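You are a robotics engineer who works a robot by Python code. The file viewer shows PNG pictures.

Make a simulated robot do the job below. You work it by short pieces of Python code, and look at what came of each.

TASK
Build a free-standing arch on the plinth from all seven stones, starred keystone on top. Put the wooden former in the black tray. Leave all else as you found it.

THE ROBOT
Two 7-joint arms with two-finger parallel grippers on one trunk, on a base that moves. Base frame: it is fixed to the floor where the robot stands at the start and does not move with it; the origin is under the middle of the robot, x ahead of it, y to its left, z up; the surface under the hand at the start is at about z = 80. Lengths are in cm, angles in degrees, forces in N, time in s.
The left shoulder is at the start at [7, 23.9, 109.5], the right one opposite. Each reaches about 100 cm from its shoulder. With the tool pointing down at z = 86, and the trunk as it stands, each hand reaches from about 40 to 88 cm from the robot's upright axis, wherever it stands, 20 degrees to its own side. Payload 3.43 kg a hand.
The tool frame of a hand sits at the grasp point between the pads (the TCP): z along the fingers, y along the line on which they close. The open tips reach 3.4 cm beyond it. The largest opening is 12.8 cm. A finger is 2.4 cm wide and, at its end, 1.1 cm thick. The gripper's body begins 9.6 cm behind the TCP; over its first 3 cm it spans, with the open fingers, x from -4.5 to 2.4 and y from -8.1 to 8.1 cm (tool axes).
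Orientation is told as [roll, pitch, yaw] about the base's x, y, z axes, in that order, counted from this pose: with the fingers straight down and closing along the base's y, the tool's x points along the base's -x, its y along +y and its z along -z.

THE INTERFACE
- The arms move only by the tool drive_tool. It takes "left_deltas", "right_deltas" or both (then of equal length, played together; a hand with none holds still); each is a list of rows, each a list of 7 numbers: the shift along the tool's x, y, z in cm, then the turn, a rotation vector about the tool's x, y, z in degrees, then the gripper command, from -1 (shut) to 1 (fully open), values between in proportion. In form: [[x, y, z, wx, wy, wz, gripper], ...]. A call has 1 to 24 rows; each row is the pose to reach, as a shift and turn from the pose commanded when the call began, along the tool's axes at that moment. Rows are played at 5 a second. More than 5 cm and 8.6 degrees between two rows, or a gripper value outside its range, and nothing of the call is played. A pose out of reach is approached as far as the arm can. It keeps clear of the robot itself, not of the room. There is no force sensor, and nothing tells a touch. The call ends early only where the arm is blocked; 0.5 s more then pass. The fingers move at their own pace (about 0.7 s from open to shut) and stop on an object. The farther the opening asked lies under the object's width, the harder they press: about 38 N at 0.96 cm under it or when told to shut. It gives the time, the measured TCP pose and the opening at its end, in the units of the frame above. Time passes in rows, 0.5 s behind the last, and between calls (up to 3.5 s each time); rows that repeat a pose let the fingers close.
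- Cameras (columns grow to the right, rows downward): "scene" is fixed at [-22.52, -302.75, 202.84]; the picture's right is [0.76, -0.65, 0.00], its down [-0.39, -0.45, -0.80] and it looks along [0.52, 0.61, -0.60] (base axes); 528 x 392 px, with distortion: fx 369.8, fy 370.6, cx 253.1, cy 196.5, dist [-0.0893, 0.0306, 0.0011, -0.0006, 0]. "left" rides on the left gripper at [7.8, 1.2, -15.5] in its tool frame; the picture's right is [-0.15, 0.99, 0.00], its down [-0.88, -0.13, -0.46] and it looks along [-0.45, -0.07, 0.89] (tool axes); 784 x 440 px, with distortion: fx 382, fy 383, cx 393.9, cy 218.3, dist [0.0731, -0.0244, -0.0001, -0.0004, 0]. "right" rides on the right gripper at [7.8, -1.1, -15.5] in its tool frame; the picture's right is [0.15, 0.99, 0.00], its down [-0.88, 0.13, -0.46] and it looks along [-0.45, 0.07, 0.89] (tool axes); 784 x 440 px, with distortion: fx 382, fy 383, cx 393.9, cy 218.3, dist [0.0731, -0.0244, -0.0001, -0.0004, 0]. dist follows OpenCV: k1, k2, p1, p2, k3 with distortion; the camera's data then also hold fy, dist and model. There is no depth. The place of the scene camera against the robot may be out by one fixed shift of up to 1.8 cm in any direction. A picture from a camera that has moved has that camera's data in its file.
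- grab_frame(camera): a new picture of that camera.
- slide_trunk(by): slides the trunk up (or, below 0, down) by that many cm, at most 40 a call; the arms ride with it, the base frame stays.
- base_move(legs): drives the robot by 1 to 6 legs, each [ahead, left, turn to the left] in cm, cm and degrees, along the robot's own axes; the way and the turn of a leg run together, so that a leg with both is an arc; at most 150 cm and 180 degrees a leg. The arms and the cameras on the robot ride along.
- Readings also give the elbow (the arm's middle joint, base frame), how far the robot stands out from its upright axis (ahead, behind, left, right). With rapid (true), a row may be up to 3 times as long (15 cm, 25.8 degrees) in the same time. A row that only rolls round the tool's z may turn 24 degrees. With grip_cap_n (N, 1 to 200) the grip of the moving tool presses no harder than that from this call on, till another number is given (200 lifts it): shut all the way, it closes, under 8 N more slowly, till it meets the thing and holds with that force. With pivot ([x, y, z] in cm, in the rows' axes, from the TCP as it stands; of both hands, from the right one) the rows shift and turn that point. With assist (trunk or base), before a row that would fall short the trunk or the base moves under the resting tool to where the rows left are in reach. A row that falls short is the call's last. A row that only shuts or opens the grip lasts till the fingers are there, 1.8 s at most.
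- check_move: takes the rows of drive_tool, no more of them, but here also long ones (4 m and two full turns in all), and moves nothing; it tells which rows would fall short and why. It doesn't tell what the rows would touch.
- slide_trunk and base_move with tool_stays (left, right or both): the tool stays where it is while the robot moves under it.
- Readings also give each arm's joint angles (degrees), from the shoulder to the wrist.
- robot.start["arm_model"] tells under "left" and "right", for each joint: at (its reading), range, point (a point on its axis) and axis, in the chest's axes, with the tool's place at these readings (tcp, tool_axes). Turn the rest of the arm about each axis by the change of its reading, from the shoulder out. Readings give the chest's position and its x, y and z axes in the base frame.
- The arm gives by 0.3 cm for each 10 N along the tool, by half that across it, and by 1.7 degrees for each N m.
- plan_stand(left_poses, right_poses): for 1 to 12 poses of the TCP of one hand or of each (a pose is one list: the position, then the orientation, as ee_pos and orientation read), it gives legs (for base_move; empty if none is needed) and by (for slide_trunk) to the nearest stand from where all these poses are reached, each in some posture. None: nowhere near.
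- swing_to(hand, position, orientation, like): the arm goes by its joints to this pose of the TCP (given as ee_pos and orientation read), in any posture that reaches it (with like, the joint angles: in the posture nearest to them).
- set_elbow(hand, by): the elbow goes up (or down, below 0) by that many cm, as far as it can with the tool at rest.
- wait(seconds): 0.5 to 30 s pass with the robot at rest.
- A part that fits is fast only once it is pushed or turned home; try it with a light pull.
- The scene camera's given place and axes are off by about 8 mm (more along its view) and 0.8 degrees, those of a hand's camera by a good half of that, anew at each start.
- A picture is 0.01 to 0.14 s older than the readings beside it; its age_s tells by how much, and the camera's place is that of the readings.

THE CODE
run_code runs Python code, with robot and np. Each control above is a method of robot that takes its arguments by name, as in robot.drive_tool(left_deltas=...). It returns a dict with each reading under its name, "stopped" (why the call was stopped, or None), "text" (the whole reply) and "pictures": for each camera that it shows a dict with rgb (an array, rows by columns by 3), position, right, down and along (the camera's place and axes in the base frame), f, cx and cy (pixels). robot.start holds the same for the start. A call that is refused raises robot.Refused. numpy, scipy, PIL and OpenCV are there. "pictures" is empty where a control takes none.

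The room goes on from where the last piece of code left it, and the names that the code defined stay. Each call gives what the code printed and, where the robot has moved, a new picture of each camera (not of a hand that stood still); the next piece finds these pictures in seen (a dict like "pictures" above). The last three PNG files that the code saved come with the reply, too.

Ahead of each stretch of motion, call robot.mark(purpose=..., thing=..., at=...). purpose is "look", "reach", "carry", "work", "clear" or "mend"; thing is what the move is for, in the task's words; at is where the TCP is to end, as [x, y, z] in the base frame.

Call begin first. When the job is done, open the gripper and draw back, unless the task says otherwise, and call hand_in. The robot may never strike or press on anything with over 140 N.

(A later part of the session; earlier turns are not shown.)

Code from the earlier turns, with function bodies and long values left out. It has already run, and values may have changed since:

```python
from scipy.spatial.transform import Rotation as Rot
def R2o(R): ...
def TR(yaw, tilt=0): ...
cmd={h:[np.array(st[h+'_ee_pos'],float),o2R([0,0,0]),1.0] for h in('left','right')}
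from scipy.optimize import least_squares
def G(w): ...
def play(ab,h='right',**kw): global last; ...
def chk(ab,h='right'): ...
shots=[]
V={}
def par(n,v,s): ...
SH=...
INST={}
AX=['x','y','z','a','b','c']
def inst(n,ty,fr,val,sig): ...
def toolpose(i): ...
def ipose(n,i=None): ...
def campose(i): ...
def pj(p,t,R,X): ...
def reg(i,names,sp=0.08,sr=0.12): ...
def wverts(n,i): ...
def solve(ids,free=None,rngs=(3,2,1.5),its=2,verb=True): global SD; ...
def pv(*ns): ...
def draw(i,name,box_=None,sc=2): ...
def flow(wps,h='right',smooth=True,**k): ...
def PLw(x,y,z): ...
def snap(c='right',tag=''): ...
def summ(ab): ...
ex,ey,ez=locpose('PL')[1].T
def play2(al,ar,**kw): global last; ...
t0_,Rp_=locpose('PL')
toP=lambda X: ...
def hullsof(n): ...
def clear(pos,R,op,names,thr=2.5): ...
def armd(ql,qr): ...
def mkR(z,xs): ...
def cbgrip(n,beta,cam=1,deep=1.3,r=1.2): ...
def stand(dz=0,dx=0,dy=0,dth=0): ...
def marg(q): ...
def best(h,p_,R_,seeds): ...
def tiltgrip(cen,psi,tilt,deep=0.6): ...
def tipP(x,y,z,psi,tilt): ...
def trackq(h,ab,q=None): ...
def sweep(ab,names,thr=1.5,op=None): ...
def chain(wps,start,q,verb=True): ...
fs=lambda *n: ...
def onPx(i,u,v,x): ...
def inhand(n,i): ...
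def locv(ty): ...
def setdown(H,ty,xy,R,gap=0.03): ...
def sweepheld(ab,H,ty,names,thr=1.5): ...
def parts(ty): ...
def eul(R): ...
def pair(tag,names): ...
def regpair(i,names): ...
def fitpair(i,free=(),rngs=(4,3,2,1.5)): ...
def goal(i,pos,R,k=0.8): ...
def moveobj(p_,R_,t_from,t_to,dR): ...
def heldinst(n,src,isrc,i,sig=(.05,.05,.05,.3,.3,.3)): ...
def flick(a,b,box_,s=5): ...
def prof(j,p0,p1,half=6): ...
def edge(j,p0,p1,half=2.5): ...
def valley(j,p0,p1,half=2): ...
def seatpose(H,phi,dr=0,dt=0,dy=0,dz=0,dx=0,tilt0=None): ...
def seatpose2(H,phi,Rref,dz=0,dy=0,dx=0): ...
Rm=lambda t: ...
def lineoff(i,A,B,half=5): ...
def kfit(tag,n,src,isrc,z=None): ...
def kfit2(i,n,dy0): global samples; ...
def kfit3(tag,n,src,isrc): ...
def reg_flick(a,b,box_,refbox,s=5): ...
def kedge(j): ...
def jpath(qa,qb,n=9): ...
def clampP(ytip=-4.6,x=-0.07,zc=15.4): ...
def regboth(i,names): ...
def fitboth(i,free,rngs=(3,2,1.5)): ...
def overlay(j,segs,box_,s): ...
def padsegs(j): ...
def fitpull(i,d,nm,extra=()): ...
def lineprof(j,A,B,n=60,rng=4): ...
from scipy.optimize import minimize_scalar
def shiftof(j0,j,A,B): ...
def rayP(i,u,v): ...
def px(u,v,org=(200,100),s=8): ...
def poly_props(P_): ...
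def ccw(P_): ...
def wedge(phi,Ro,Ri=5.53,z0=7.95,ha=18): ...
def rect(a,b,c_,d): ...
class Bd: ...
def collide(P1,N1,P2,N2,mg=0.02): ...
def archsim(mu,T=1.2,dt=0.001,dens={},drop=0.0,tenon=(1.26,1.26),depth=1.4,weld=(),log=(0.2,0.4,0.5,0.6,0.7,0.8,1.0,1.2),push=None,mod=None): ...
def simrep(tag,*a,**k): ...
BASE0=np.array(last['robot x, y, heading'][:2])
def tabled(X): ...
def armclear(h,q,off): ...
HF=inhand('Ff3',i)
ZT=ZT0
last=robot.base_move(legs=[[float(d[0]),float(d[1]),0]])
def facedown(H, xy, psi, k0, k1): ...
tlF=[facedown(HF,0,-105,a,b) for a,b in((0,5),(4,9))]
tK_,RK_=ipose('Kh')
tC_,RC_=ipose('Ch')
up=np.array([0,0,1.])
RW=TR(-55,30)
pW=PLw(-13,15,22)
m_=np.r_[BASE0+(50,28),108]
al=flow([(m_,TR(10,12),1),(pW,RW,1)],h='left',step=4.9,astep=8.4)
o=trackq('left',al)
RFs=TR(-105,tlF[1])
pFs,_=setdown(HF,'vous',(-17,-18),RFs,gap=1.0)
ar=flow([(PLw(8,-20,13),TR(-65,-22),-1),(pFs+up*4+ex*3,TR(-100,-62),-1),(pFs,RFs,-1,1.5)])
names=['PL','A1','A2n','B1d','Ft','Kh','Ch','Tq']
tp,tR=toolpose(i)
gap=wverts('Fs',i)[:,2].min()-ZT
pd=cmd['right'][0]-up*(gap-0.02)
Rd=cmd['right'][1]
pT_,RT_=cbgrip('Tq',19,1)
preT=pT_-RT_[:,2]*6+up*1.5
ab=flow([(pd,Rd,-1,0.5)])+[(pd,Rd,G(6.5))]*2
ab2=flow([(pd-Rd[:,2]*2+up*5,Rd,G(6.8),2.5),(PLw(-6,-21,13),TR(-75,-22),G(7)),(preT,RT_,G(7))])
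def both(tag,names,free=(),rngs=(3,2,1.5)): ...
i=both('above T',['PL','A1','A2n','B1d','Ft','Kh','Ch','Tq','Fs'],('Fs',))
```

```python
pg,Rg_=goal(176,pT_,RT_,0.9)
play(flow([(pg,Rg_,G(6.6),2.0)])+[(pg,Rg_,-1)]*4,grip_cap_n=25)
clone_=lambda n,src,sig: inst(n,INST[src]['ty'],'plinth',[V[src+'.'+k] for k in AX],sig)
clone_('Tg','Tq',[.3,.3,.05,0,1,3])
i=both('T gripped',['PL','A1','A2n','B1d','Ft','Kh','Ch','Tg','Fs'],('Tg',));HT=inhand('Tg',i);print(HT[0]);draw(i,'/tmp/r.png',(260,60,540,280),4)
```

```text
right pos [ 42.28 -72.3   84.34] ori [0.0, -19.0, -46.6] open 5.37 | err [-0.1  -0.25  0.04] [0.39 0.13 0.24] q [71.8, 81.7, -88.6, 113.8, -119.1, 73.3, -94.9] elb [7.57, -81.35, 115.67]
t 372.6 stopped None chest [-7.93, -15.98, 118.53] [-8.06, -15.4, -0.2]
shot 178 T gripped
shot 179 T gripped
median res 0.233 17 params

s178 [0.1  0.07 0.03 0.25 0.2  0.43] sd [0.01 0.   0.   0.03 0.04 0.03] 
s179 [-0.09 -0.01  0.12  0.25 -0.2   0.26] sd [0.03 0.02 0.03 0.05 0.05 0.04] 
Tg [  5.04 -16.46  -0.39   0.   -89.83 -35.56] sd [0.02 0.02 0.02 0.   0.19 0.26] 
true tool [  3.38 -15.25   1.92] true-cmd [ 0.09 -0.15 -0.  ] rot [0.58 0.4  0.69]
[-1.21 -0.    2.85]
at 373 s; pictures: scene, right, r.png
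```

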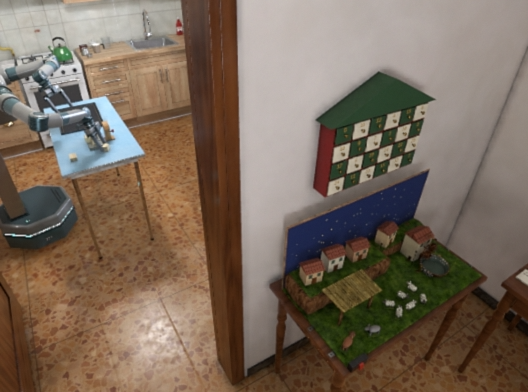

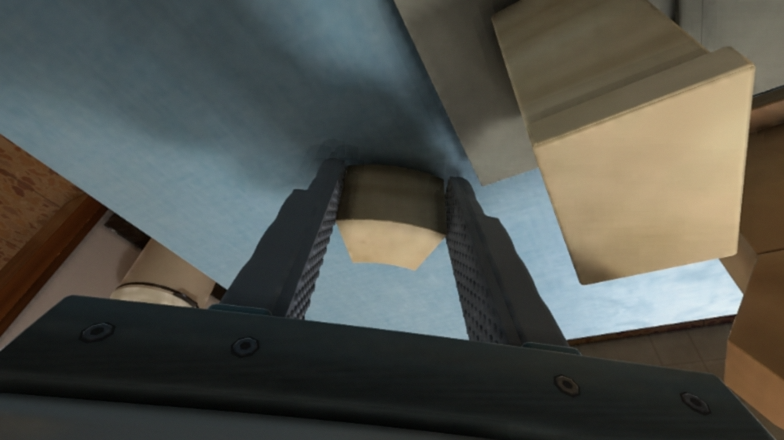

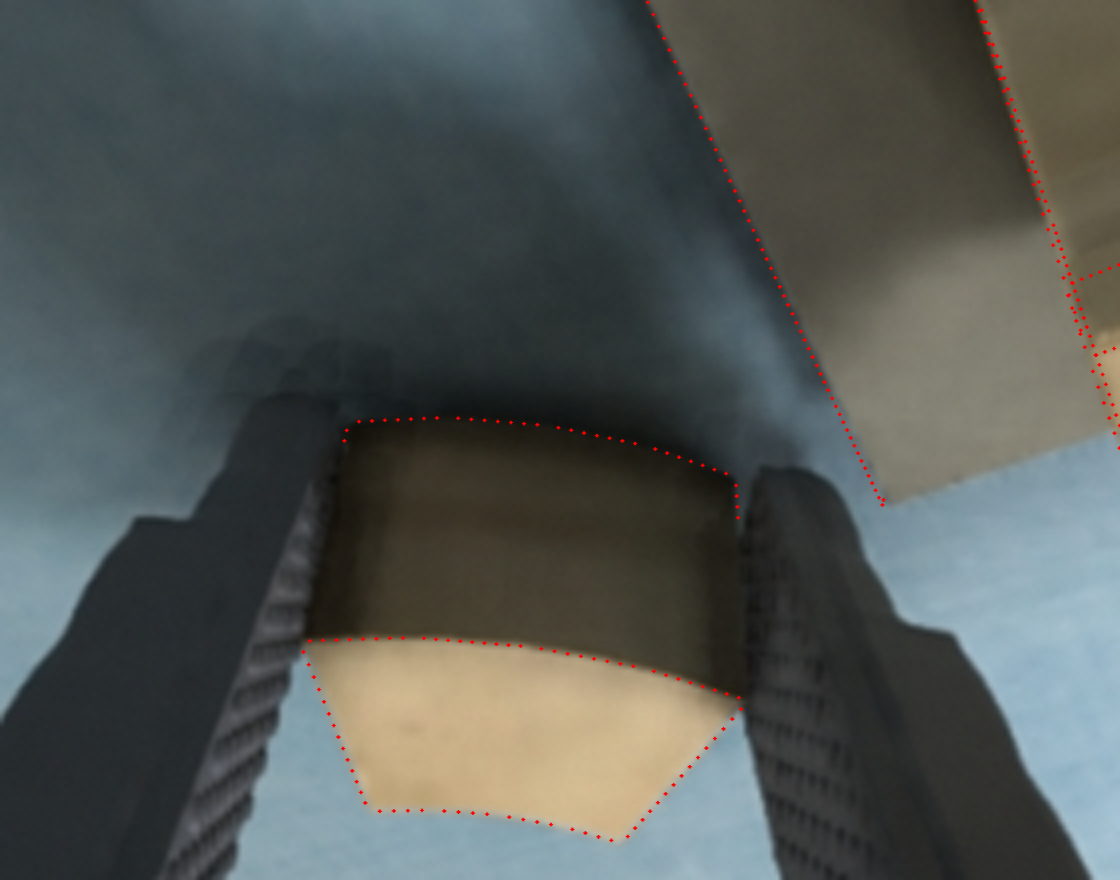

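```python
def level(H,psi,t0):
    so=minimize_scalar(lambda t:-(TR(psi,t)@H[1])[2,2],bounds=(t0-15,t0+15),method='bounded');return so.x
tl=level(HT,-108,-71);RTs=TR(-108,tl);pTs,_=setdown(HT,'vous',(-5,-20),RTs,gap=0.6);print(tl,eul(Rp_.T@RTs@HT[1]))
pc,Rc_=goal(178,pTs,RTs,0.9)
ab=flow([(cmd['right'][0]+up*4-ey*1.5,cmd['right'][1],-1,2),(PLw(-2,-22,7),TR(-85,-35),-1),(pc+up*2,Rc_,-1),(pc,Rc_,-1,1)])
sweep(ab,['PL','A2n','Ft','Fs','Kh'],2,5.4);sweepheld(ab,HT,'vous',['PL','A2n','Fs'],3);summ(ab)
robot.mark(purpose='mend',thing='stone lying on its side',at=[float(x) for x in pc])
play(ab)
p_,R_=cmd['right'][:2];inst('Ts','vous','plinth',[*toP(pTs+RTs@HT[0]),*eul(Rp_.T@RTs@HT[1])],[.3,.3,.3,2,3,2])
i=both('T low',['PL','A1','A2n','B1d','Ft','Kh','Ch','Ts','Fs'],('Ts',),rngs=(6,4,2,1.5));print(wverts('Ts',i)[[0,4,10,14],2]-ZT);draw(i,'/tmp/r.png')
```

```text
-71.12234633315445 [np.float64(0.45876491658422747), np.float64(-0.0004891778827107885), np.float64(-97.81482710720698)]
clearances {'fing/table': (0.93, 0), 'fing/PL': (0.31, 0), 'fing/A2n': (0.53, 0)}
held clearances {'PL': (2.08, 0)}
n 22 end q [  51.   84.  -96.   60.   -0.   87. -132.] maxerr 0.0 elbow end [  5. -82. 113.] lowest [  5. -82. 113.]
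right pos [ 32.68 -77.95  84.74] ori [1.0, 70.8, -107.2] open 5.37 | err [ 0.09 -0.48  0.15] [0.17 0.05 0.48] q [56.6, 84.3, -102.1, 60.1, -0.1, 88.0, -132.6] elb [4.08, -81.75, 113.59]
t 377.4 stopped None chest [-7.8, -16.16, 118.17] [-8.06, -15.4, -0.2]
shot 180 T low
shot 181 T low
median res 0.276 18 params

s180 [ 0.08  0.15  0.21 -0.73  0.47  0.13] sd [0.01 0.01 0.02 0.08 0.05 0.04] 
s181 [-0.07 -0.01  0.11  0.24 -0.19  0.29] sd [0.03 0.02 0.03 0.05 0.05 0.04] 
Ts [ -4.86 -20.25   0.45   0.55  -1.19 -97.96] sd [0.01 0.02 0.02 0.39 0.18 0.36] 
true tool [ -5.18 -22.51   2.55] true-cmd [ 0.21 -0.37  0.33] rot [-0.68  0.31  0.47]
[0.85 0.89 0.94 0.97]
at 377 s; pictures: scene, right, r.png
```

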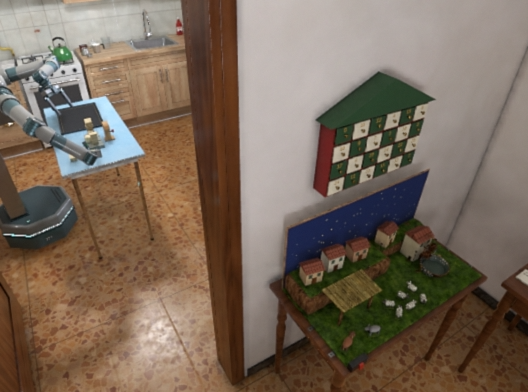

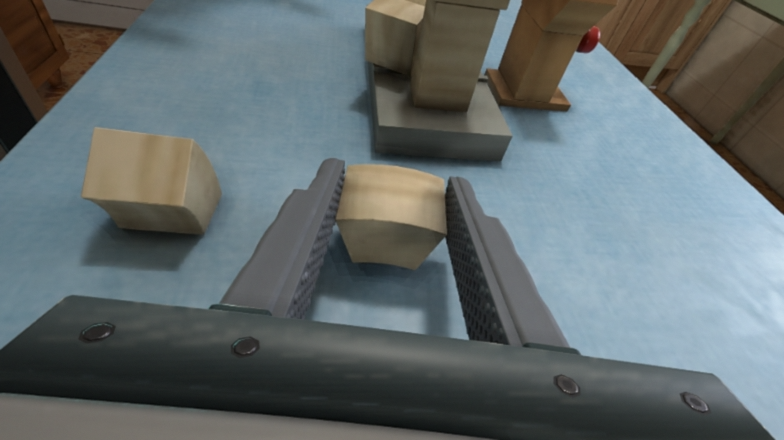

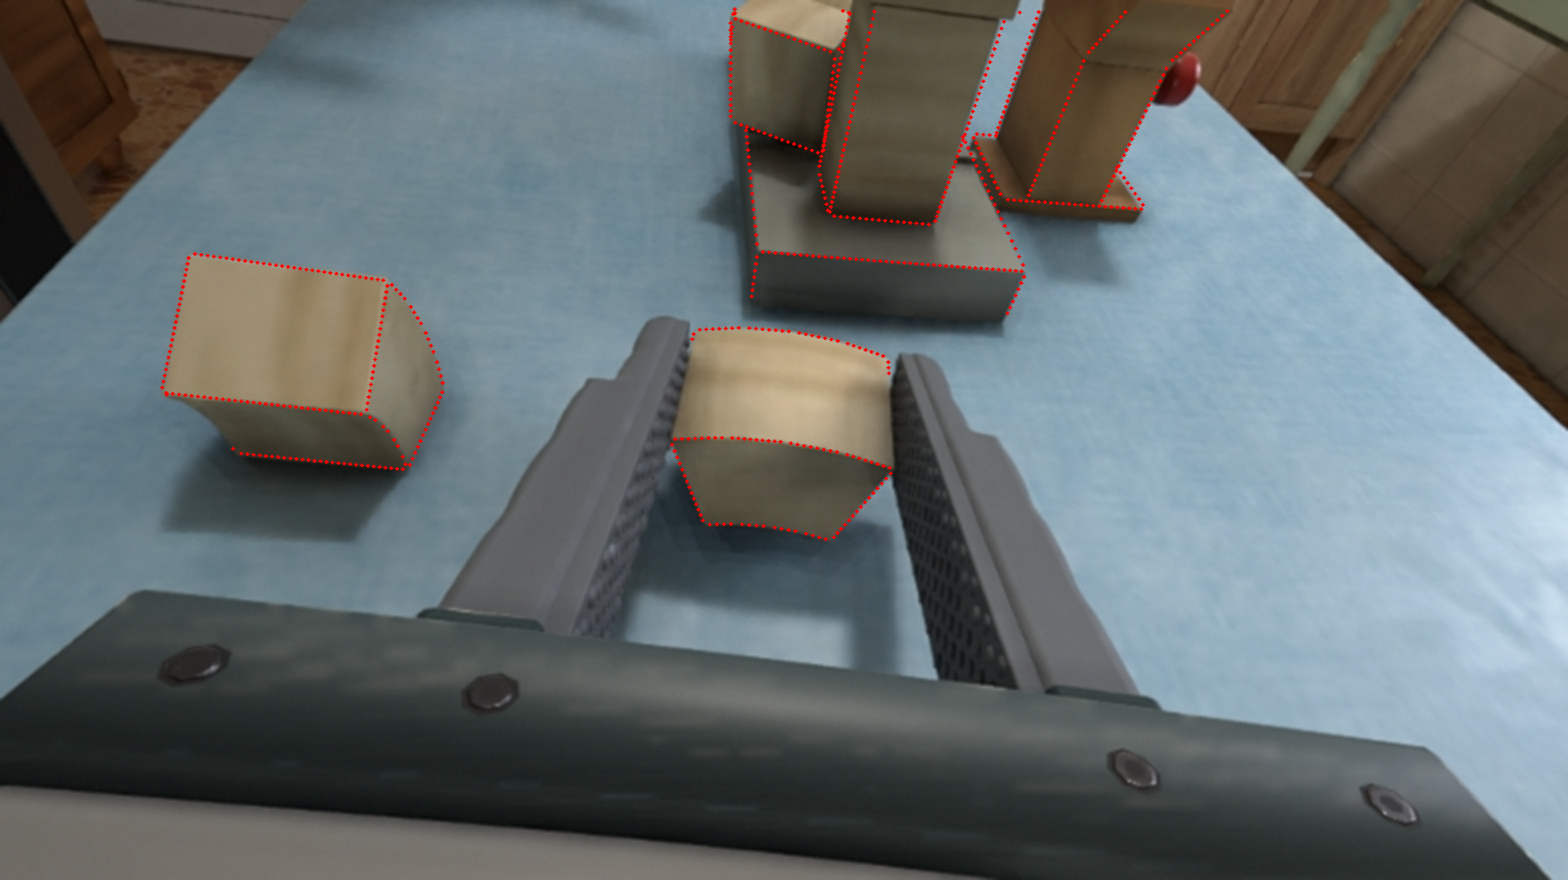

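```python
pd=cmd['right'][0]-up*0.85;Rd=cmd['right'][1]
play(flow([(pd,Rd,-1,0.45)])+[(pd,Rd,G(7.2))]*2)
inst('Ts','vous','plinth',[V['Ts.x'],V['Ts.y'],-0.45,0,0,V['Ts.c']],[.2,.2,.05,0,0,2])
RKg=TR(-128.1,7);pKg=tK_+RK_@[0,0.2,0.6]+RKg[:,2]*(0.6-3.4);preK=pKg-RKg[:,2]*8.5
ab=flow([(pd-Rd[:,2]*1+up*5,Rd,G(7.2),2.5),(PLw(-4,-13,17),TR(-118,-30),G(6.2)),(preK+up*2,RKg,G(5.6)),(preK,RKg,G(5.6),1.5)])
sweep(ab,['PL','A2n','A1','B1d','Ft','Fs','Kh','Ts'],1.5);summ(ab)
robot.mark(purpose='mend',thing='keystone',at=[float(x) for x in pKg])
play(ab)
i=both('above K',['PL','A1','A2n','B1d','Ft','Kh','Ch','Ts','Fs'],('Kh','Ch','Ts'));draw(i,'/tmp/r.png')
```

```text
right pos [ 32.59 -77.86  83.97] ori [1.0, 70.9, -107.2] open 7.11 | err [-0.   -0.39  0.23] [0.27 0.02 0.48] q [55.5, 83.3, -102.4, 58.8, 0.8, 88.3, -133.8] elb [4.83, -81.57, 113.02]
t 378.9 stopped None chest [-7.82, -16.15, 118.17] [-8.06, -15.4, -0.2]
clearances {'fing/Ts': (0.51, 0)}
n 19 end q [ 75.  67. -68. 119. -92. 106.  -1.] maxerr 0.0 elbow end [ 18. -78. 114.] lowest [  5. -82. 113.]
right pos [ 39.38 -57.25  96.51] ori [-0.2, -7.2, -127.7] open 5.53 | err [-0.17 -0.3   0.29] [-0.04  0.28  0.38] q [72.3, 67.7, -64.9, 119.8, -91.8, 107.9, -1.8] elb [17.3, -77.93, 113.81]
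t 383.3 stopped None chest [-7.75, -15.85, 118.35] [-8.06, -15.4, -0.2]
shot 182 above K
shot 183 above K
median res 0.232 28 params

s182 [ 0.01 -0.17 -0.01  0.12 -0.22 -0.06] sd [0.01 0.01 0.01 0.05 0.04 0.04] 
s183 [-0.07  0.01  0.1   0.22 -0.21  0.25] sd [0.03 0.02 0.03 0.05 0.05 0.04] 
Kh [ -2.97  -2.12   2.11  -5.65   0.42 -28.44] sd [0.02 0.02 0.02 0.35 0.49 0.21] 
Ch [ -0.33   2.59   2.57 -74.75  -1.17 -26.82] sd [0.02 0.02 0.04 0.38 0.6  0.37] 
Ts [ -4.82 -20.22  -0.48   0.     0.   -98.76] sd [0.03 0.05 0.04 0.   0.   1.  ] 
true tool [-2.25 -1.15 13.97] true-cmd [-0.1  -0.42  0.12] rot [0.08 0.   0.27]
at 383 s; pictures: scene, right, r.png
```

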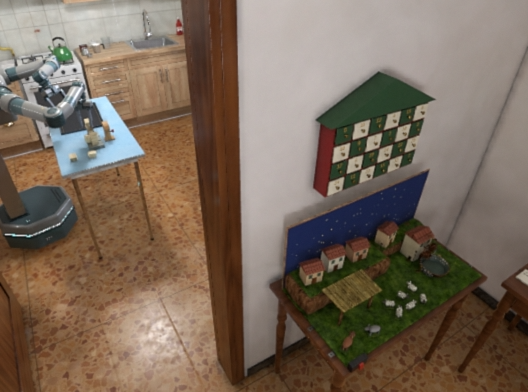

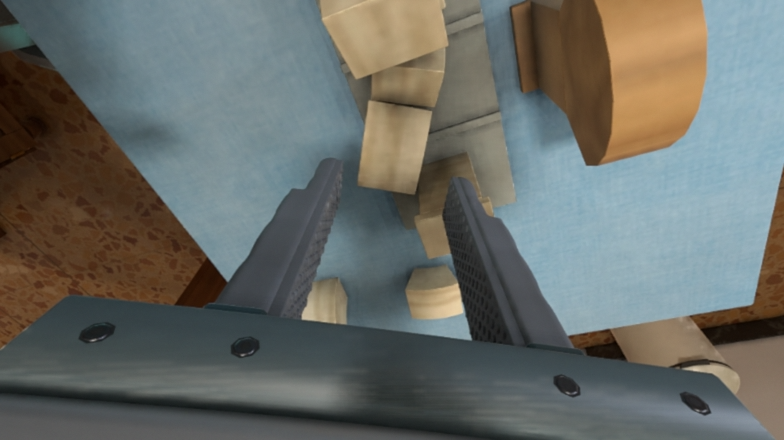

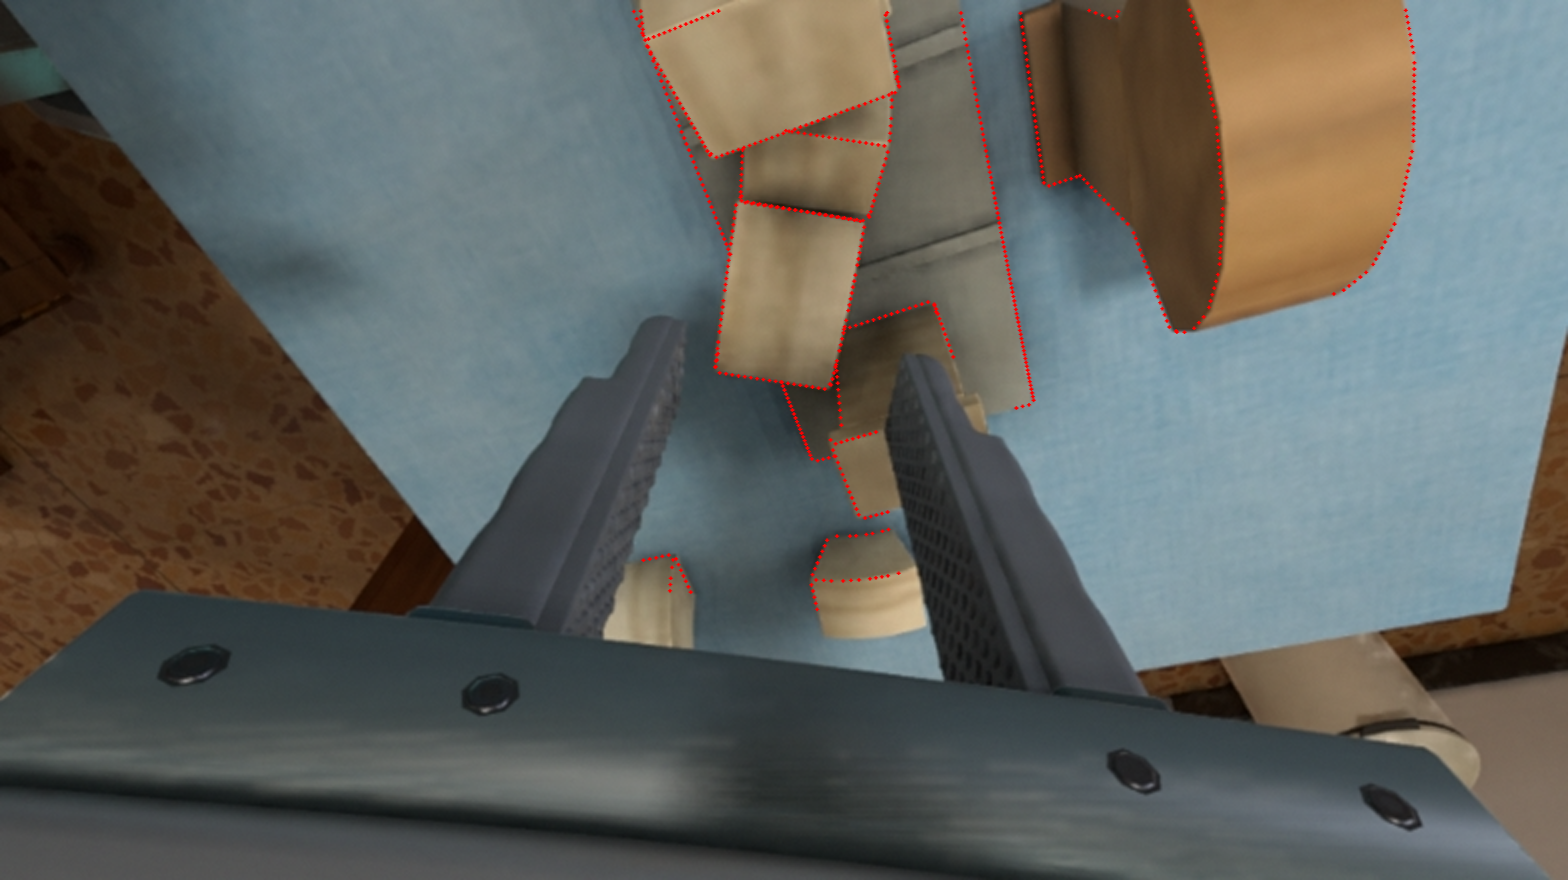

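```python
tK_,RK_=ipose('Kh');RKg=TR(-128.5,7);pKg=tK_+RK_@[0,0.25,0.6]+RKg[:,2]*(0.6-3.4);pg,Rg_=goal(182,pKg,RKg,0.9)
print(clear(pKg,RKg,5.3,['PL','A2n','Ch','B1d'],1.5))
play(flow([(pg,Rg_,G(5.3),2.0)])+[(pg,Rg_,-1)]*3,grip_cap_n=30)
clone_('Kg2','Kh',[.2,.2,.1,1,1,2])
i=both('K gripped',['PL','A1','A2n','B1d','Ft','Kg2','Ch','Ts','Fs'],('Kg2',));HK=inhand('Kg2',i);print(HK[0])
assert 4.0<last['right_opening']<4.4
tl=level(HK,-100,2);RKs=TR(-100,tl);pKs,_=setdown(HK,'key',(-12.5,-7),RKs,gap=0.05);print(tl,eul(Rp_.T@RKs@HK[1]))
pc,Rc_=goal(i,pKs,RKs,0.9)
ab=flow([(pg+up*2.2-ex*1.0-ey*0.5,Rg_,-1,1.2),(pg+up*2.6-ex*6-ey*2,TR(-116,5),-1,2.5),(pc+up*1.5,Rc_,-1,2.5),(pc,Rc_,-1,0.6)])
sweep(ab,['PL','A2n','Ch','B1d','Fs'],1.5,4.2);sweepheld(ab,HK,'key',['PL','A2n','Ch','Fs'],1.5);summ(ab)
```

```text
{'fing/A2n': 0.76, 'fing/Ch': 1.22}
right pos [ 39.21 -57.53  87.95] ori [0.0, -7.3, -128.2] open 4.17 | err [ 0.15 -0.22  0.23] [-0.16  0.18  0.54] q [63.5, 68.2, -68.3, 119.3, -100.5, 99.2, -2.8] elb [16.2, -78.01, 110.92]
t 386.2 stopped None chest [-7.74, -15.85, 118.35] [-8.05, -15.4, -0.2]
shot 184 K gripped
shot 185 K gripped
median res 0.247 18 params

s184 [ 0.12 -0.05 -0.11  0.5  -0.45 -0.04] sd [0.   0.   0.   0.03 0.03 0.03] 
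s185 [-0.08  0.02  0.11  0.21 -0.22  0.24] sd [0.03 0.02 0.03 0.05 0.05 0.04] 
Kg2 [ -2.85  -2.18   2.05  -5.79   0.76 -28.01] sd [0.02 0.02 0.02 0.13 0.47 0.17] 
true tool [-2.47 -1.53  5.5 ] true-cmd [ 0.1  -0.36  0.15] rot [ 0.23 -0.19  0.6 ]
[-0.35 -0.04  3.52]
0.9760066340923264 [np.float64(0.0014686241007876922), np.float64(0.8573355478797227), np.float64(0.22223490607774973)]
clearances {'fing/A2n': (0.73, 4), 'fing/Ch': (0.94, 0)}
held clearances {'PL': (-0.04, 0), 'A2n': (0.36, 0), 'Ch': (-0.06, 0)}
n 14 end q [  55.   87.  -72.  133. -104.   80.  -32.] maxerr 0.0 elbow end [  4. -82. 116.] lowest [ 16. -78. 111.]
at 386 s; pictures: scene, right
```

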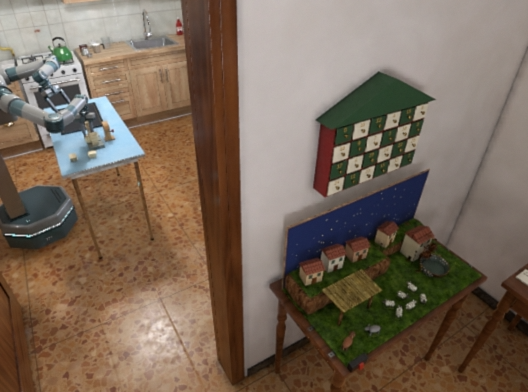

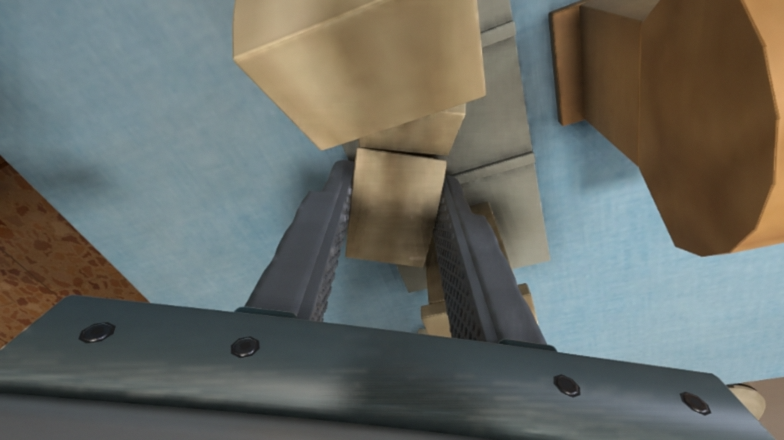

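```python
robot.mark(purpose='mend',thing='keystone',at=[float(x) for x in pc])
play(ab+[(pc,Rc_,G(6))]*2)
inst('Ks','key','plinth',[-12.5,-7,-0.45,0,0,0],[.3,.3,.05,0,0,2])
tC_,RC_=ipose('Ch');RCg=TR(-127,-12);pCg=tC_+np.array([0,0,0.4])-RC_@[0,0,0.3]+RCg[:,2]*(0.6-3.4);preC=pCg-RCg[:,2]*7
ab=flow([(pc+up*6,Rc_,G(6),2.5),(PLw(-6,-3,14),TR(-118,-8),G(5.5)),(preC+up*0.5,RCg,G(5.4),2.5),(preC,RCg,G(5.4))])
sweep(ab,['PL','A2n','A1','B1d','Ft','Fs','Ks','Ch'],1.5);summ(ab)
robot.mark(purpose='mend',thing='stone between the piers',at=[float(x) for x in pCg])
play(ab)
i=both('above c1',['PL','A1','A2n','B1d','Ft','Ks','Ch','Ts','Fs'],('Ks','Ch'),rngs=(5,3,2,1.5));draw(i,'/tmp/r.png')
```

```text
right pos [ 28.23 -60.93  85.43] ori [-0.3, -1.1, -100.0] open 5.97 | err [-0.11 -0.35  0.06] [0.11 0.11 0.53] q [53.8, 87.5, -70.4, 133.9, -103.4, 80.2, -32.4] elb [3.51, -81.96, 116.41]
t 389.7 stopped None chest [-7.89, -15.81, 118.42] [-8.06, -15.4, -0.2]
clearances {'fing/Ks': (0.84, 0), 'fing/B1d': (1.23, 10)}
n 12 end q [ 64.  76. -61. 121. -91.  85.  -9.] maxerr 0.0 elbow end [ 11. -80. 114.] lowest [ 11. -80. 114.]
right pos [ 40.38 -56.22  95.  ] ori [-0.2, 11.9, -126.7] open 5.44 | err [-0.15 -0.35  0.15] [0.04 0.22 0.34] q [65.2, 76.9, -61.5, 122.2, -90.4, 84.8, -9.5] elb [10.66, -80.49, 114.6]
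t 392.5 stopped None chest [-7.76, -15.89, 118.51] [-8.06, -15.4, -0.2]
shot 186 above c1
shot 187 above c1
median res 0.284 22 params

s186 [ 0.02 -0.07 -0.04  0.57 -0.15 -0.17] sd [0.01 0.01 0.01 0.04 0.04 0.03] 
s187 [-0.09  0.    0.12  0.23 -0.21  0.25] sd [0.03 0.02 0.03 0.05 0.05 0.04] 
Ks [-12.61  -7.03  -0.46   0.     0.     0.4 ] sd [0.02 0.05 0.04 0.   0.   0.4 ] 
Ch [ -0.27   2.36   2.53 -71.64   0.96 -24.48] sd [0.02 0.02 0.04 0.59 0.63 0.4 ] 
true tool [-1.44  0.05 12.56] true-cmd [-0.06 -0.46  0.09] rot [0.58 0.28 0.32]
at 393 s; pictures: scene, right, r.png
```

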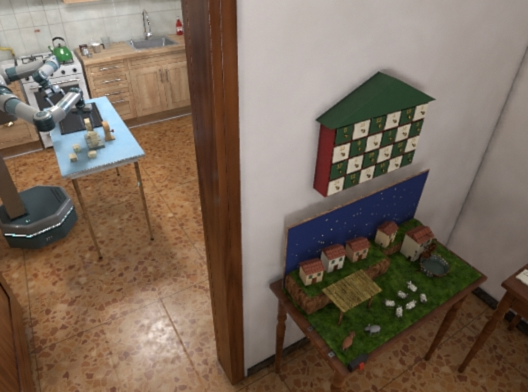

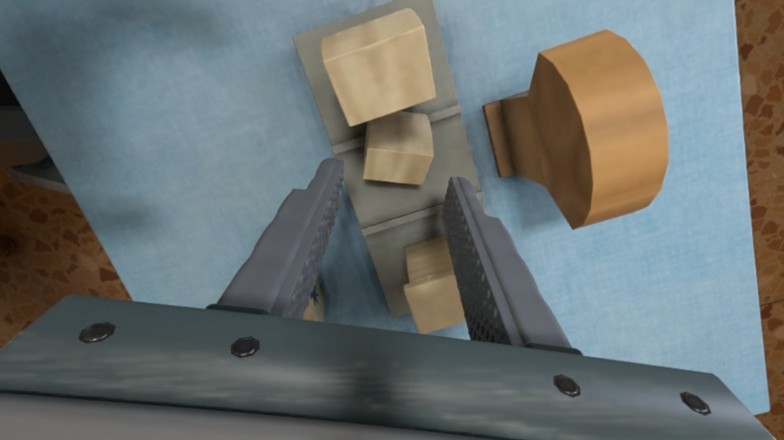

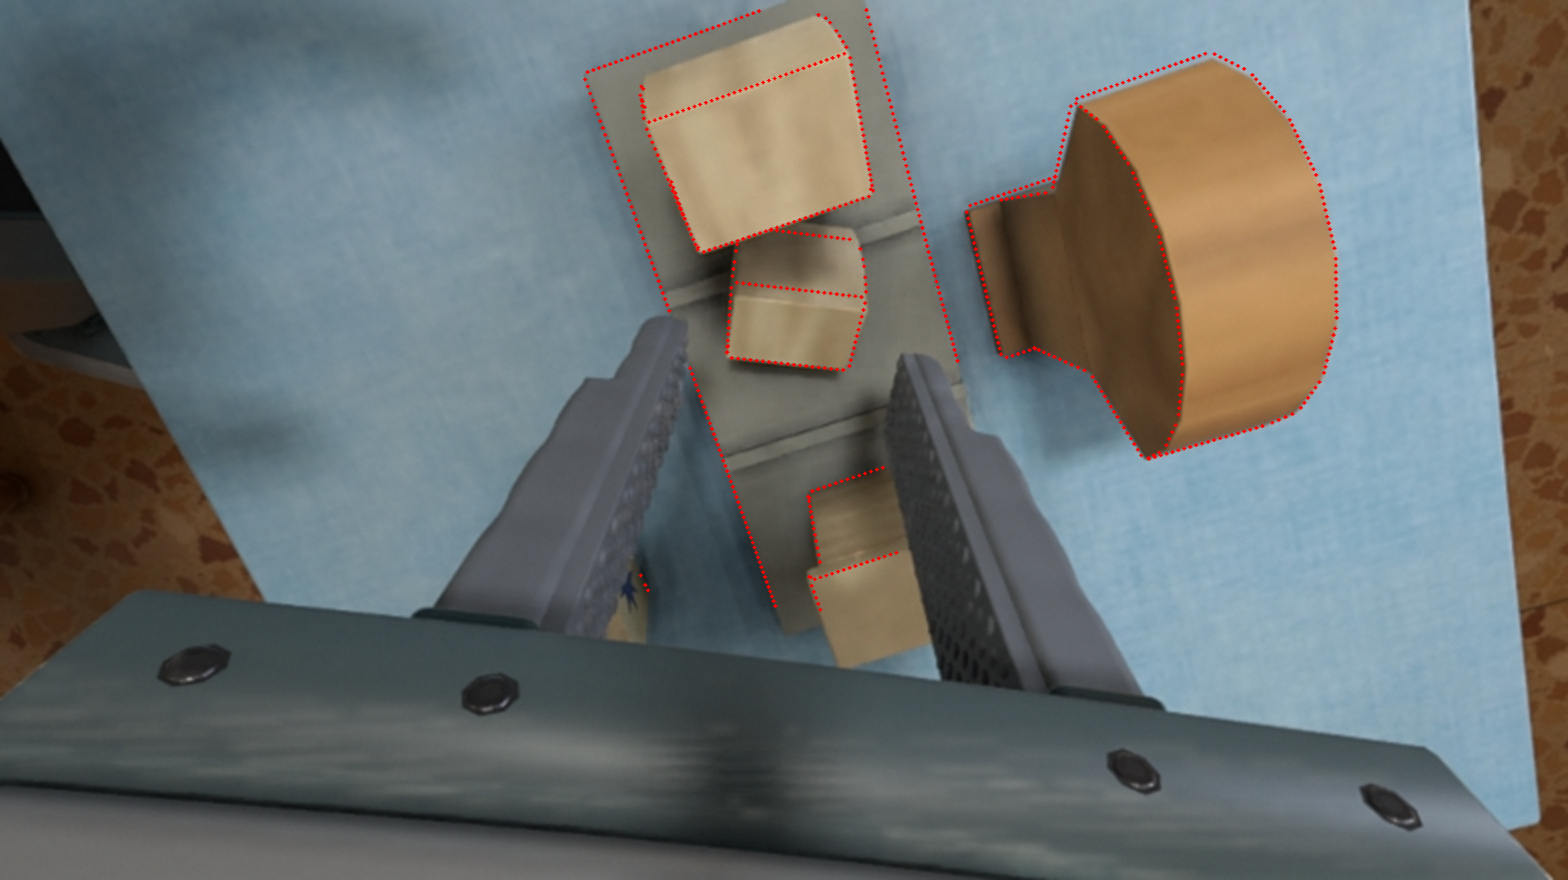

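```python
inst('Ch','vous','plinth',[-0.35,2.05,2.45,-65,0,-25],[.5,.5,.3,5,3,3]);inst('Ft','former','plinth',[10.1,-0.06,-2.35,0,0,-0.4],[.2,.2,.03,0,0,1])
solve([186,187],free=fs('s186','s187','Ch','Ft'),rngs=(4,3,2,1.5));pv('s186','Ch','Ft');print(np.array([toP(x) for x in wverts('Ch',186)])[[4,9,14,19]])
draw(186,'/tmp/r.png',(280,0,680,260),4);draw(187,'/tmp/l.png',(300,30,520,280),4)
```

```text
median res 0.209 22 params

s186 [ 0.05 -0.06  0.1   0.41 -0.04  0.08] sd [0.01 0.01 0.01 0.04 0.03 0.04] 
Ch [ -0.35   2.07   2.5  -68.74   2.08 -27.01] sd [0.01 0.02 0.04 0.42 0.28 0.35] 
Ft [10.14 -0.16 -2.4   0.    0.   -0.43] sd [0.01 0.01 0.02 0.   0.   0.08] 
[[-2.8   2.03  0.31]
 [-1.32  4.92  0.49]
 [ 0.92  0.14  0.15]
 [ 2.4   3.02  0.34]]
at 393 s; pictures: r.png, l.png
```

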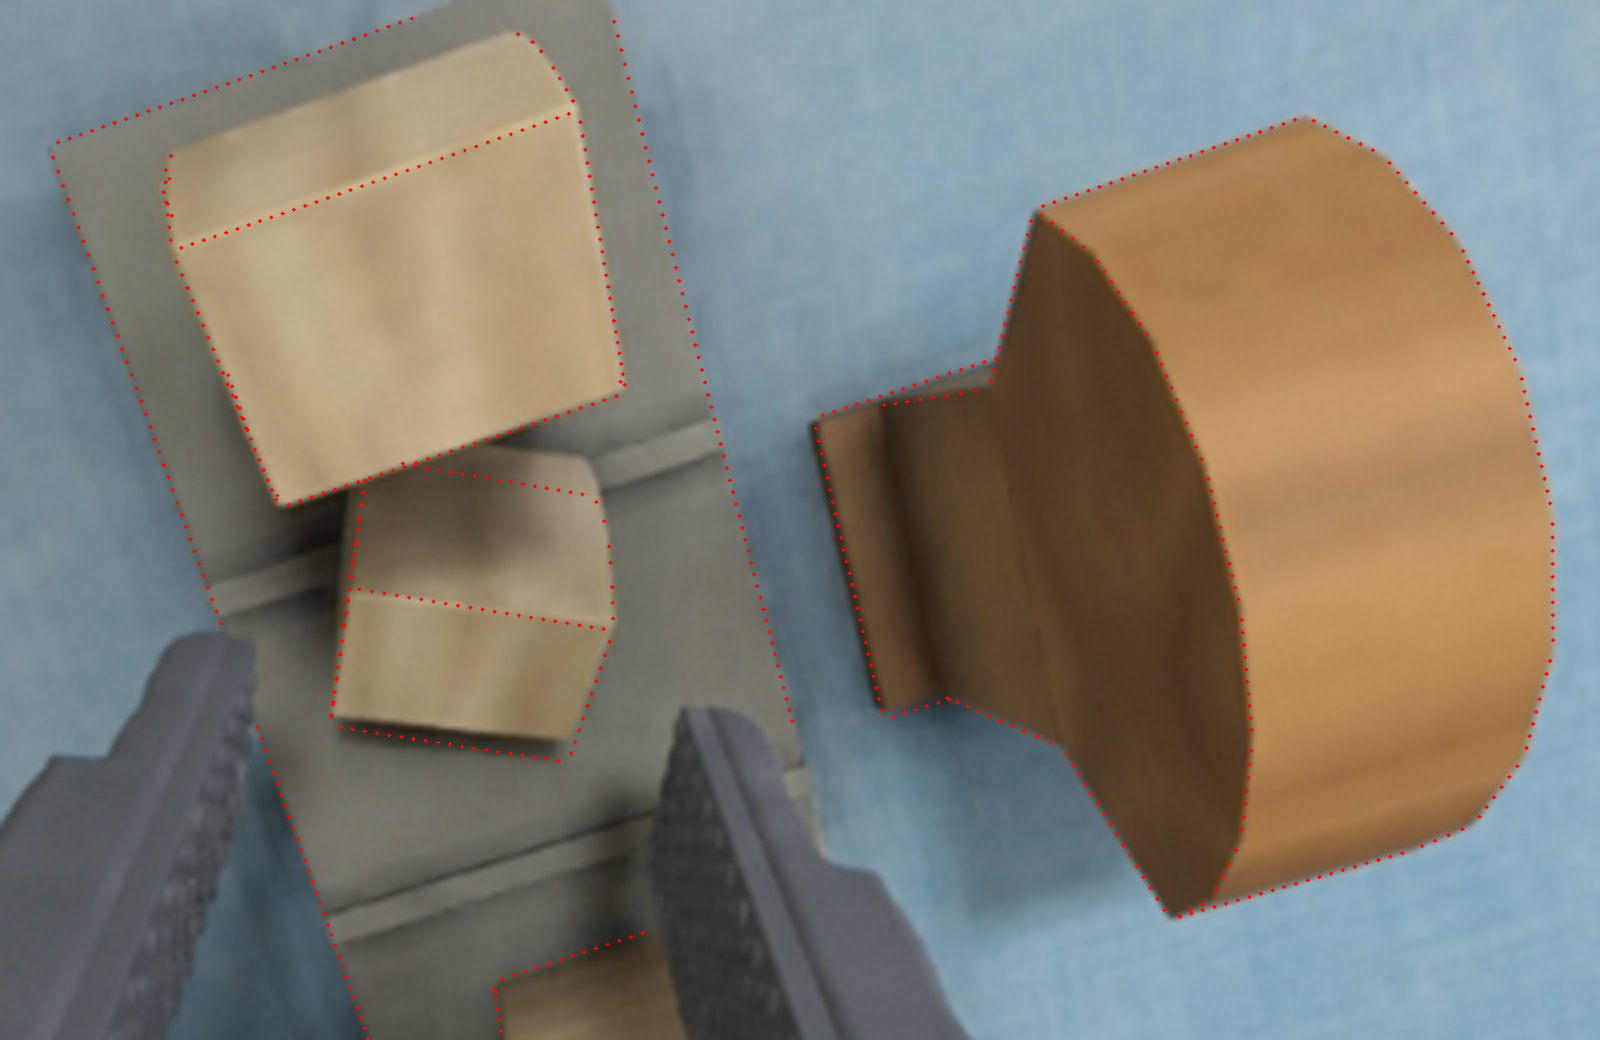

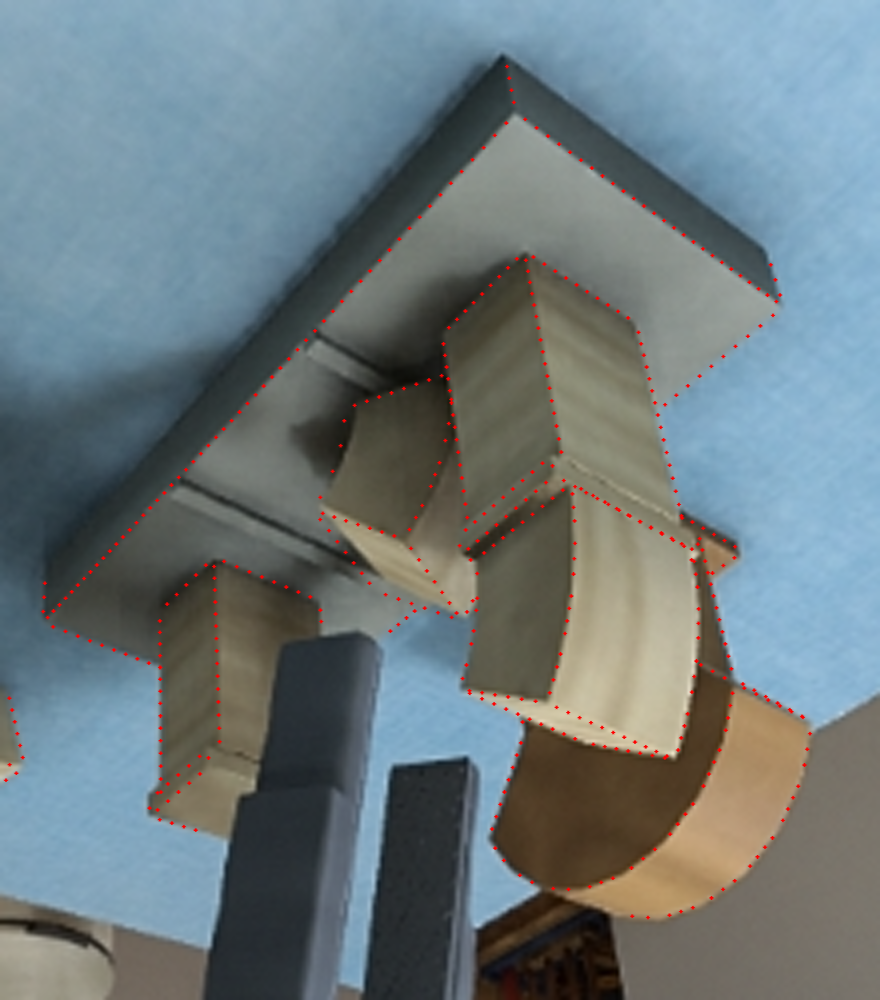

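```python
def pnp2(name,ty,obs,init,sig=(.1,.1,.1,1,1,1)):
    inst(name,ty,'plinth',init,sig)
    def f(x):
        for k,a in zip(AX,x): V[name+'.'+k]=a
        o=[]
        for i,org,s,cor in obs:
            ks=list(cor);t,R=campose(i);o.append((pj(shots[i]['p'],t,R,wverts(name,i)[ks])-(np.array([cor[k] for k in ks])/s+org-0.5)).ravel())
        return np.concatenate(o)
    so=least_squares(f,init);f(so.x);inst(name,ty,'plinth',so.x,sig);print(name,so.x,'res',np.abs(so.fun).max().round(2))
pnp2('Ch','vous',[(186,np.array([280,0]),4,{0:(335,716),10:(568,738),5:(352,592),15:(610,622),19:(588,457)}),(187,np.array([300,30]),4,{0:(322,508),5:(405,538),4:(355,405)})],[-0.35,2.1,2.45,-65,0,-25])
solve([186,187],free=fs('Ch'),rngs=(1.5,1.2));pv('Ch');print(np.array([toP(x) for x in wverts('Ch',186)])[[4,9,14,19]]);draw(186,'/tmp/r.png',(330,90,470,210),7)
tC_,RC_=ipose('Ch')
```

```text
Ch [ -0.28   2.41   2.55 -63.24   3.46 -24.29] res 1.09
median res 0.238 6 params

Ch [ -0.29   2.42   2.57 -62.77   4.51 -24.92] sd [0.01 0.01 0.03 0.25 0.27 0.28] 
[[-2.73  2.56  0.36]
 [-1.35  5.44  0.89]
 [ 1.05  0.8   0.04]
 [ 2.43  3.69  0.56]]
at 393 s; pictures: r.png
```

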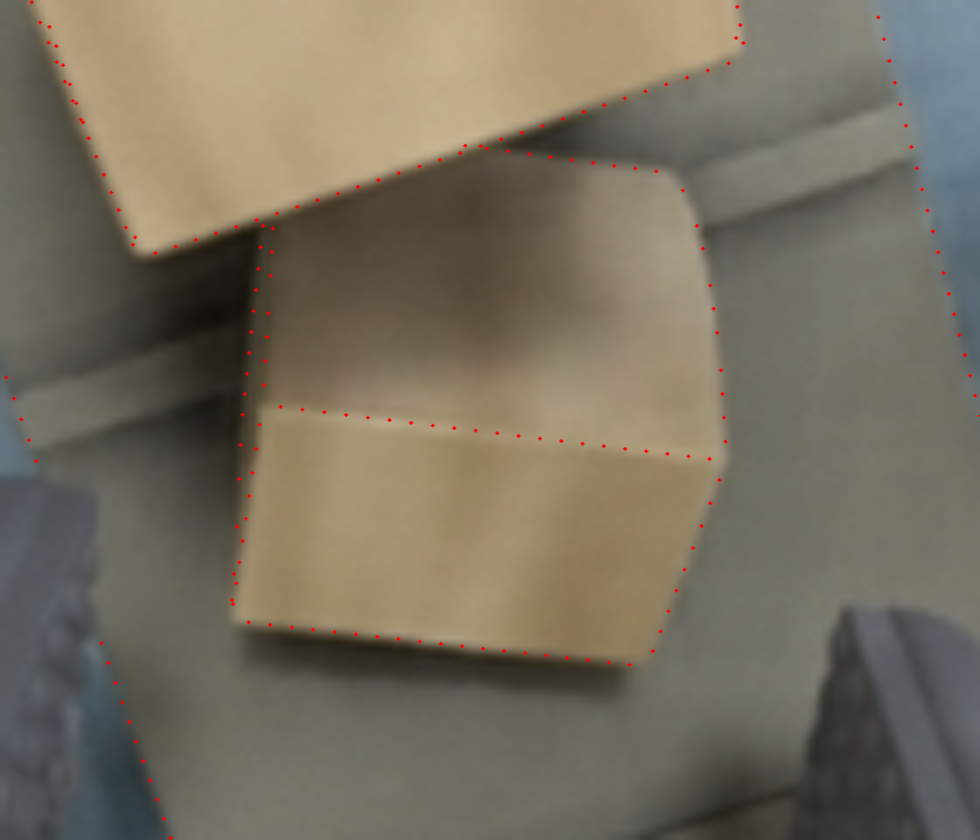

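```python
def facegrip(n,ang,cam,off=(0,0),deep=0.6):
    t,R=ipose(n);a=np.radians(ang);u=R@[0,-np.sin(a),np.cos(a)];w=R@[0,np.cos(a),np.sin(a)]
    Rt=mkR(-u,cam*w);return t+u*off[0]+w*off[1]+Rt[:,2]*(deep-3.4),Rt
pCg,RCg=facegrip('Ch',76,1,(0.5,-0.2));print(np.round(R2o(RCg),1),clear(pCg,RCg,5.3,['PL','A2n','B1d','A1','Ft'],3))
pg,Rg_=goal(186,pCg,RCg,0.9)
ab=flow([(pg-Rg_[:,2]*3.5,Rg_,G(5.4),2),(pg,Rg_,G(5.3),1.8)]);sweep([(p+pCg-pg,R,g) for p,R,g in ab],['Ch','A1','B1d'],1.2)
play(ab+[(pg,Rg_,-1)]*3,grip_cap_n=30)
clone_('Cg','Ch',[.2,.2,.1,2,2,2])
i=both('c1 gripped',['PL','A1','A2n','B1d','Ft','Ks','Cg','Ts','Fs'],('Cg',));HC=inhand('Cg',i);print(HC[0],HC[1][:,0]);draw(i,'/tmp/r.png',(260,40,540,280),4)
```

```text
[  -4.6   13.2 -126.1] {'fing/PL': 1.85, 'fing/A2n': 2.34, 'fing/B1d': 1.32, 'fing/A1': 0.8}
clearances {'fing/Ch': (0.52, 4), 'fing/A1': (0.8, 5)}
right pos [ 41.41 -54.95  88.  ] ori [-4.4, 13.1, -126.1] open 4.16 | err [-0.28 -0.23  0.11] [0.2  0.12 0.46] q [58.4, 73.9, -64.3, 117.3, -92.6, 77.7, -13.7] elb [12.01, -80.23, 111.85]
t 395.2 stopped None chest [-7.75, -15.89, 118.51] [-8.06, -15.4, -0.2]
shot 188 c1 gripped
shot 189 c1 gripped
median res 0.214 18 params

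s188 [0.07 0.01 0.11 0.4  0.09 0.27] sd [0.   0.   0.01 0.02 0.02 0.02] 
s189 [-0.05 -0.02  0.13  0.27 -0.12  0.25] sd [0.03 0.02 0.02 0.05 0.05 0.04] 
Cg [ -0.46   2.45   2.6  -62.09   5.62 -24.6 ] sd [0.01 0.01 0.03 0.18 0.38 0.21] 
true tool [-0.62  1.48  5.7 ] true-cmd [-0.18 -0.36  0.18] rot [0.51 0.33 0.72]
[ 0.2  -0.01  3.25] [-0.    1.    0.02]
at 395 s; pictures: scene, right, r.png
```

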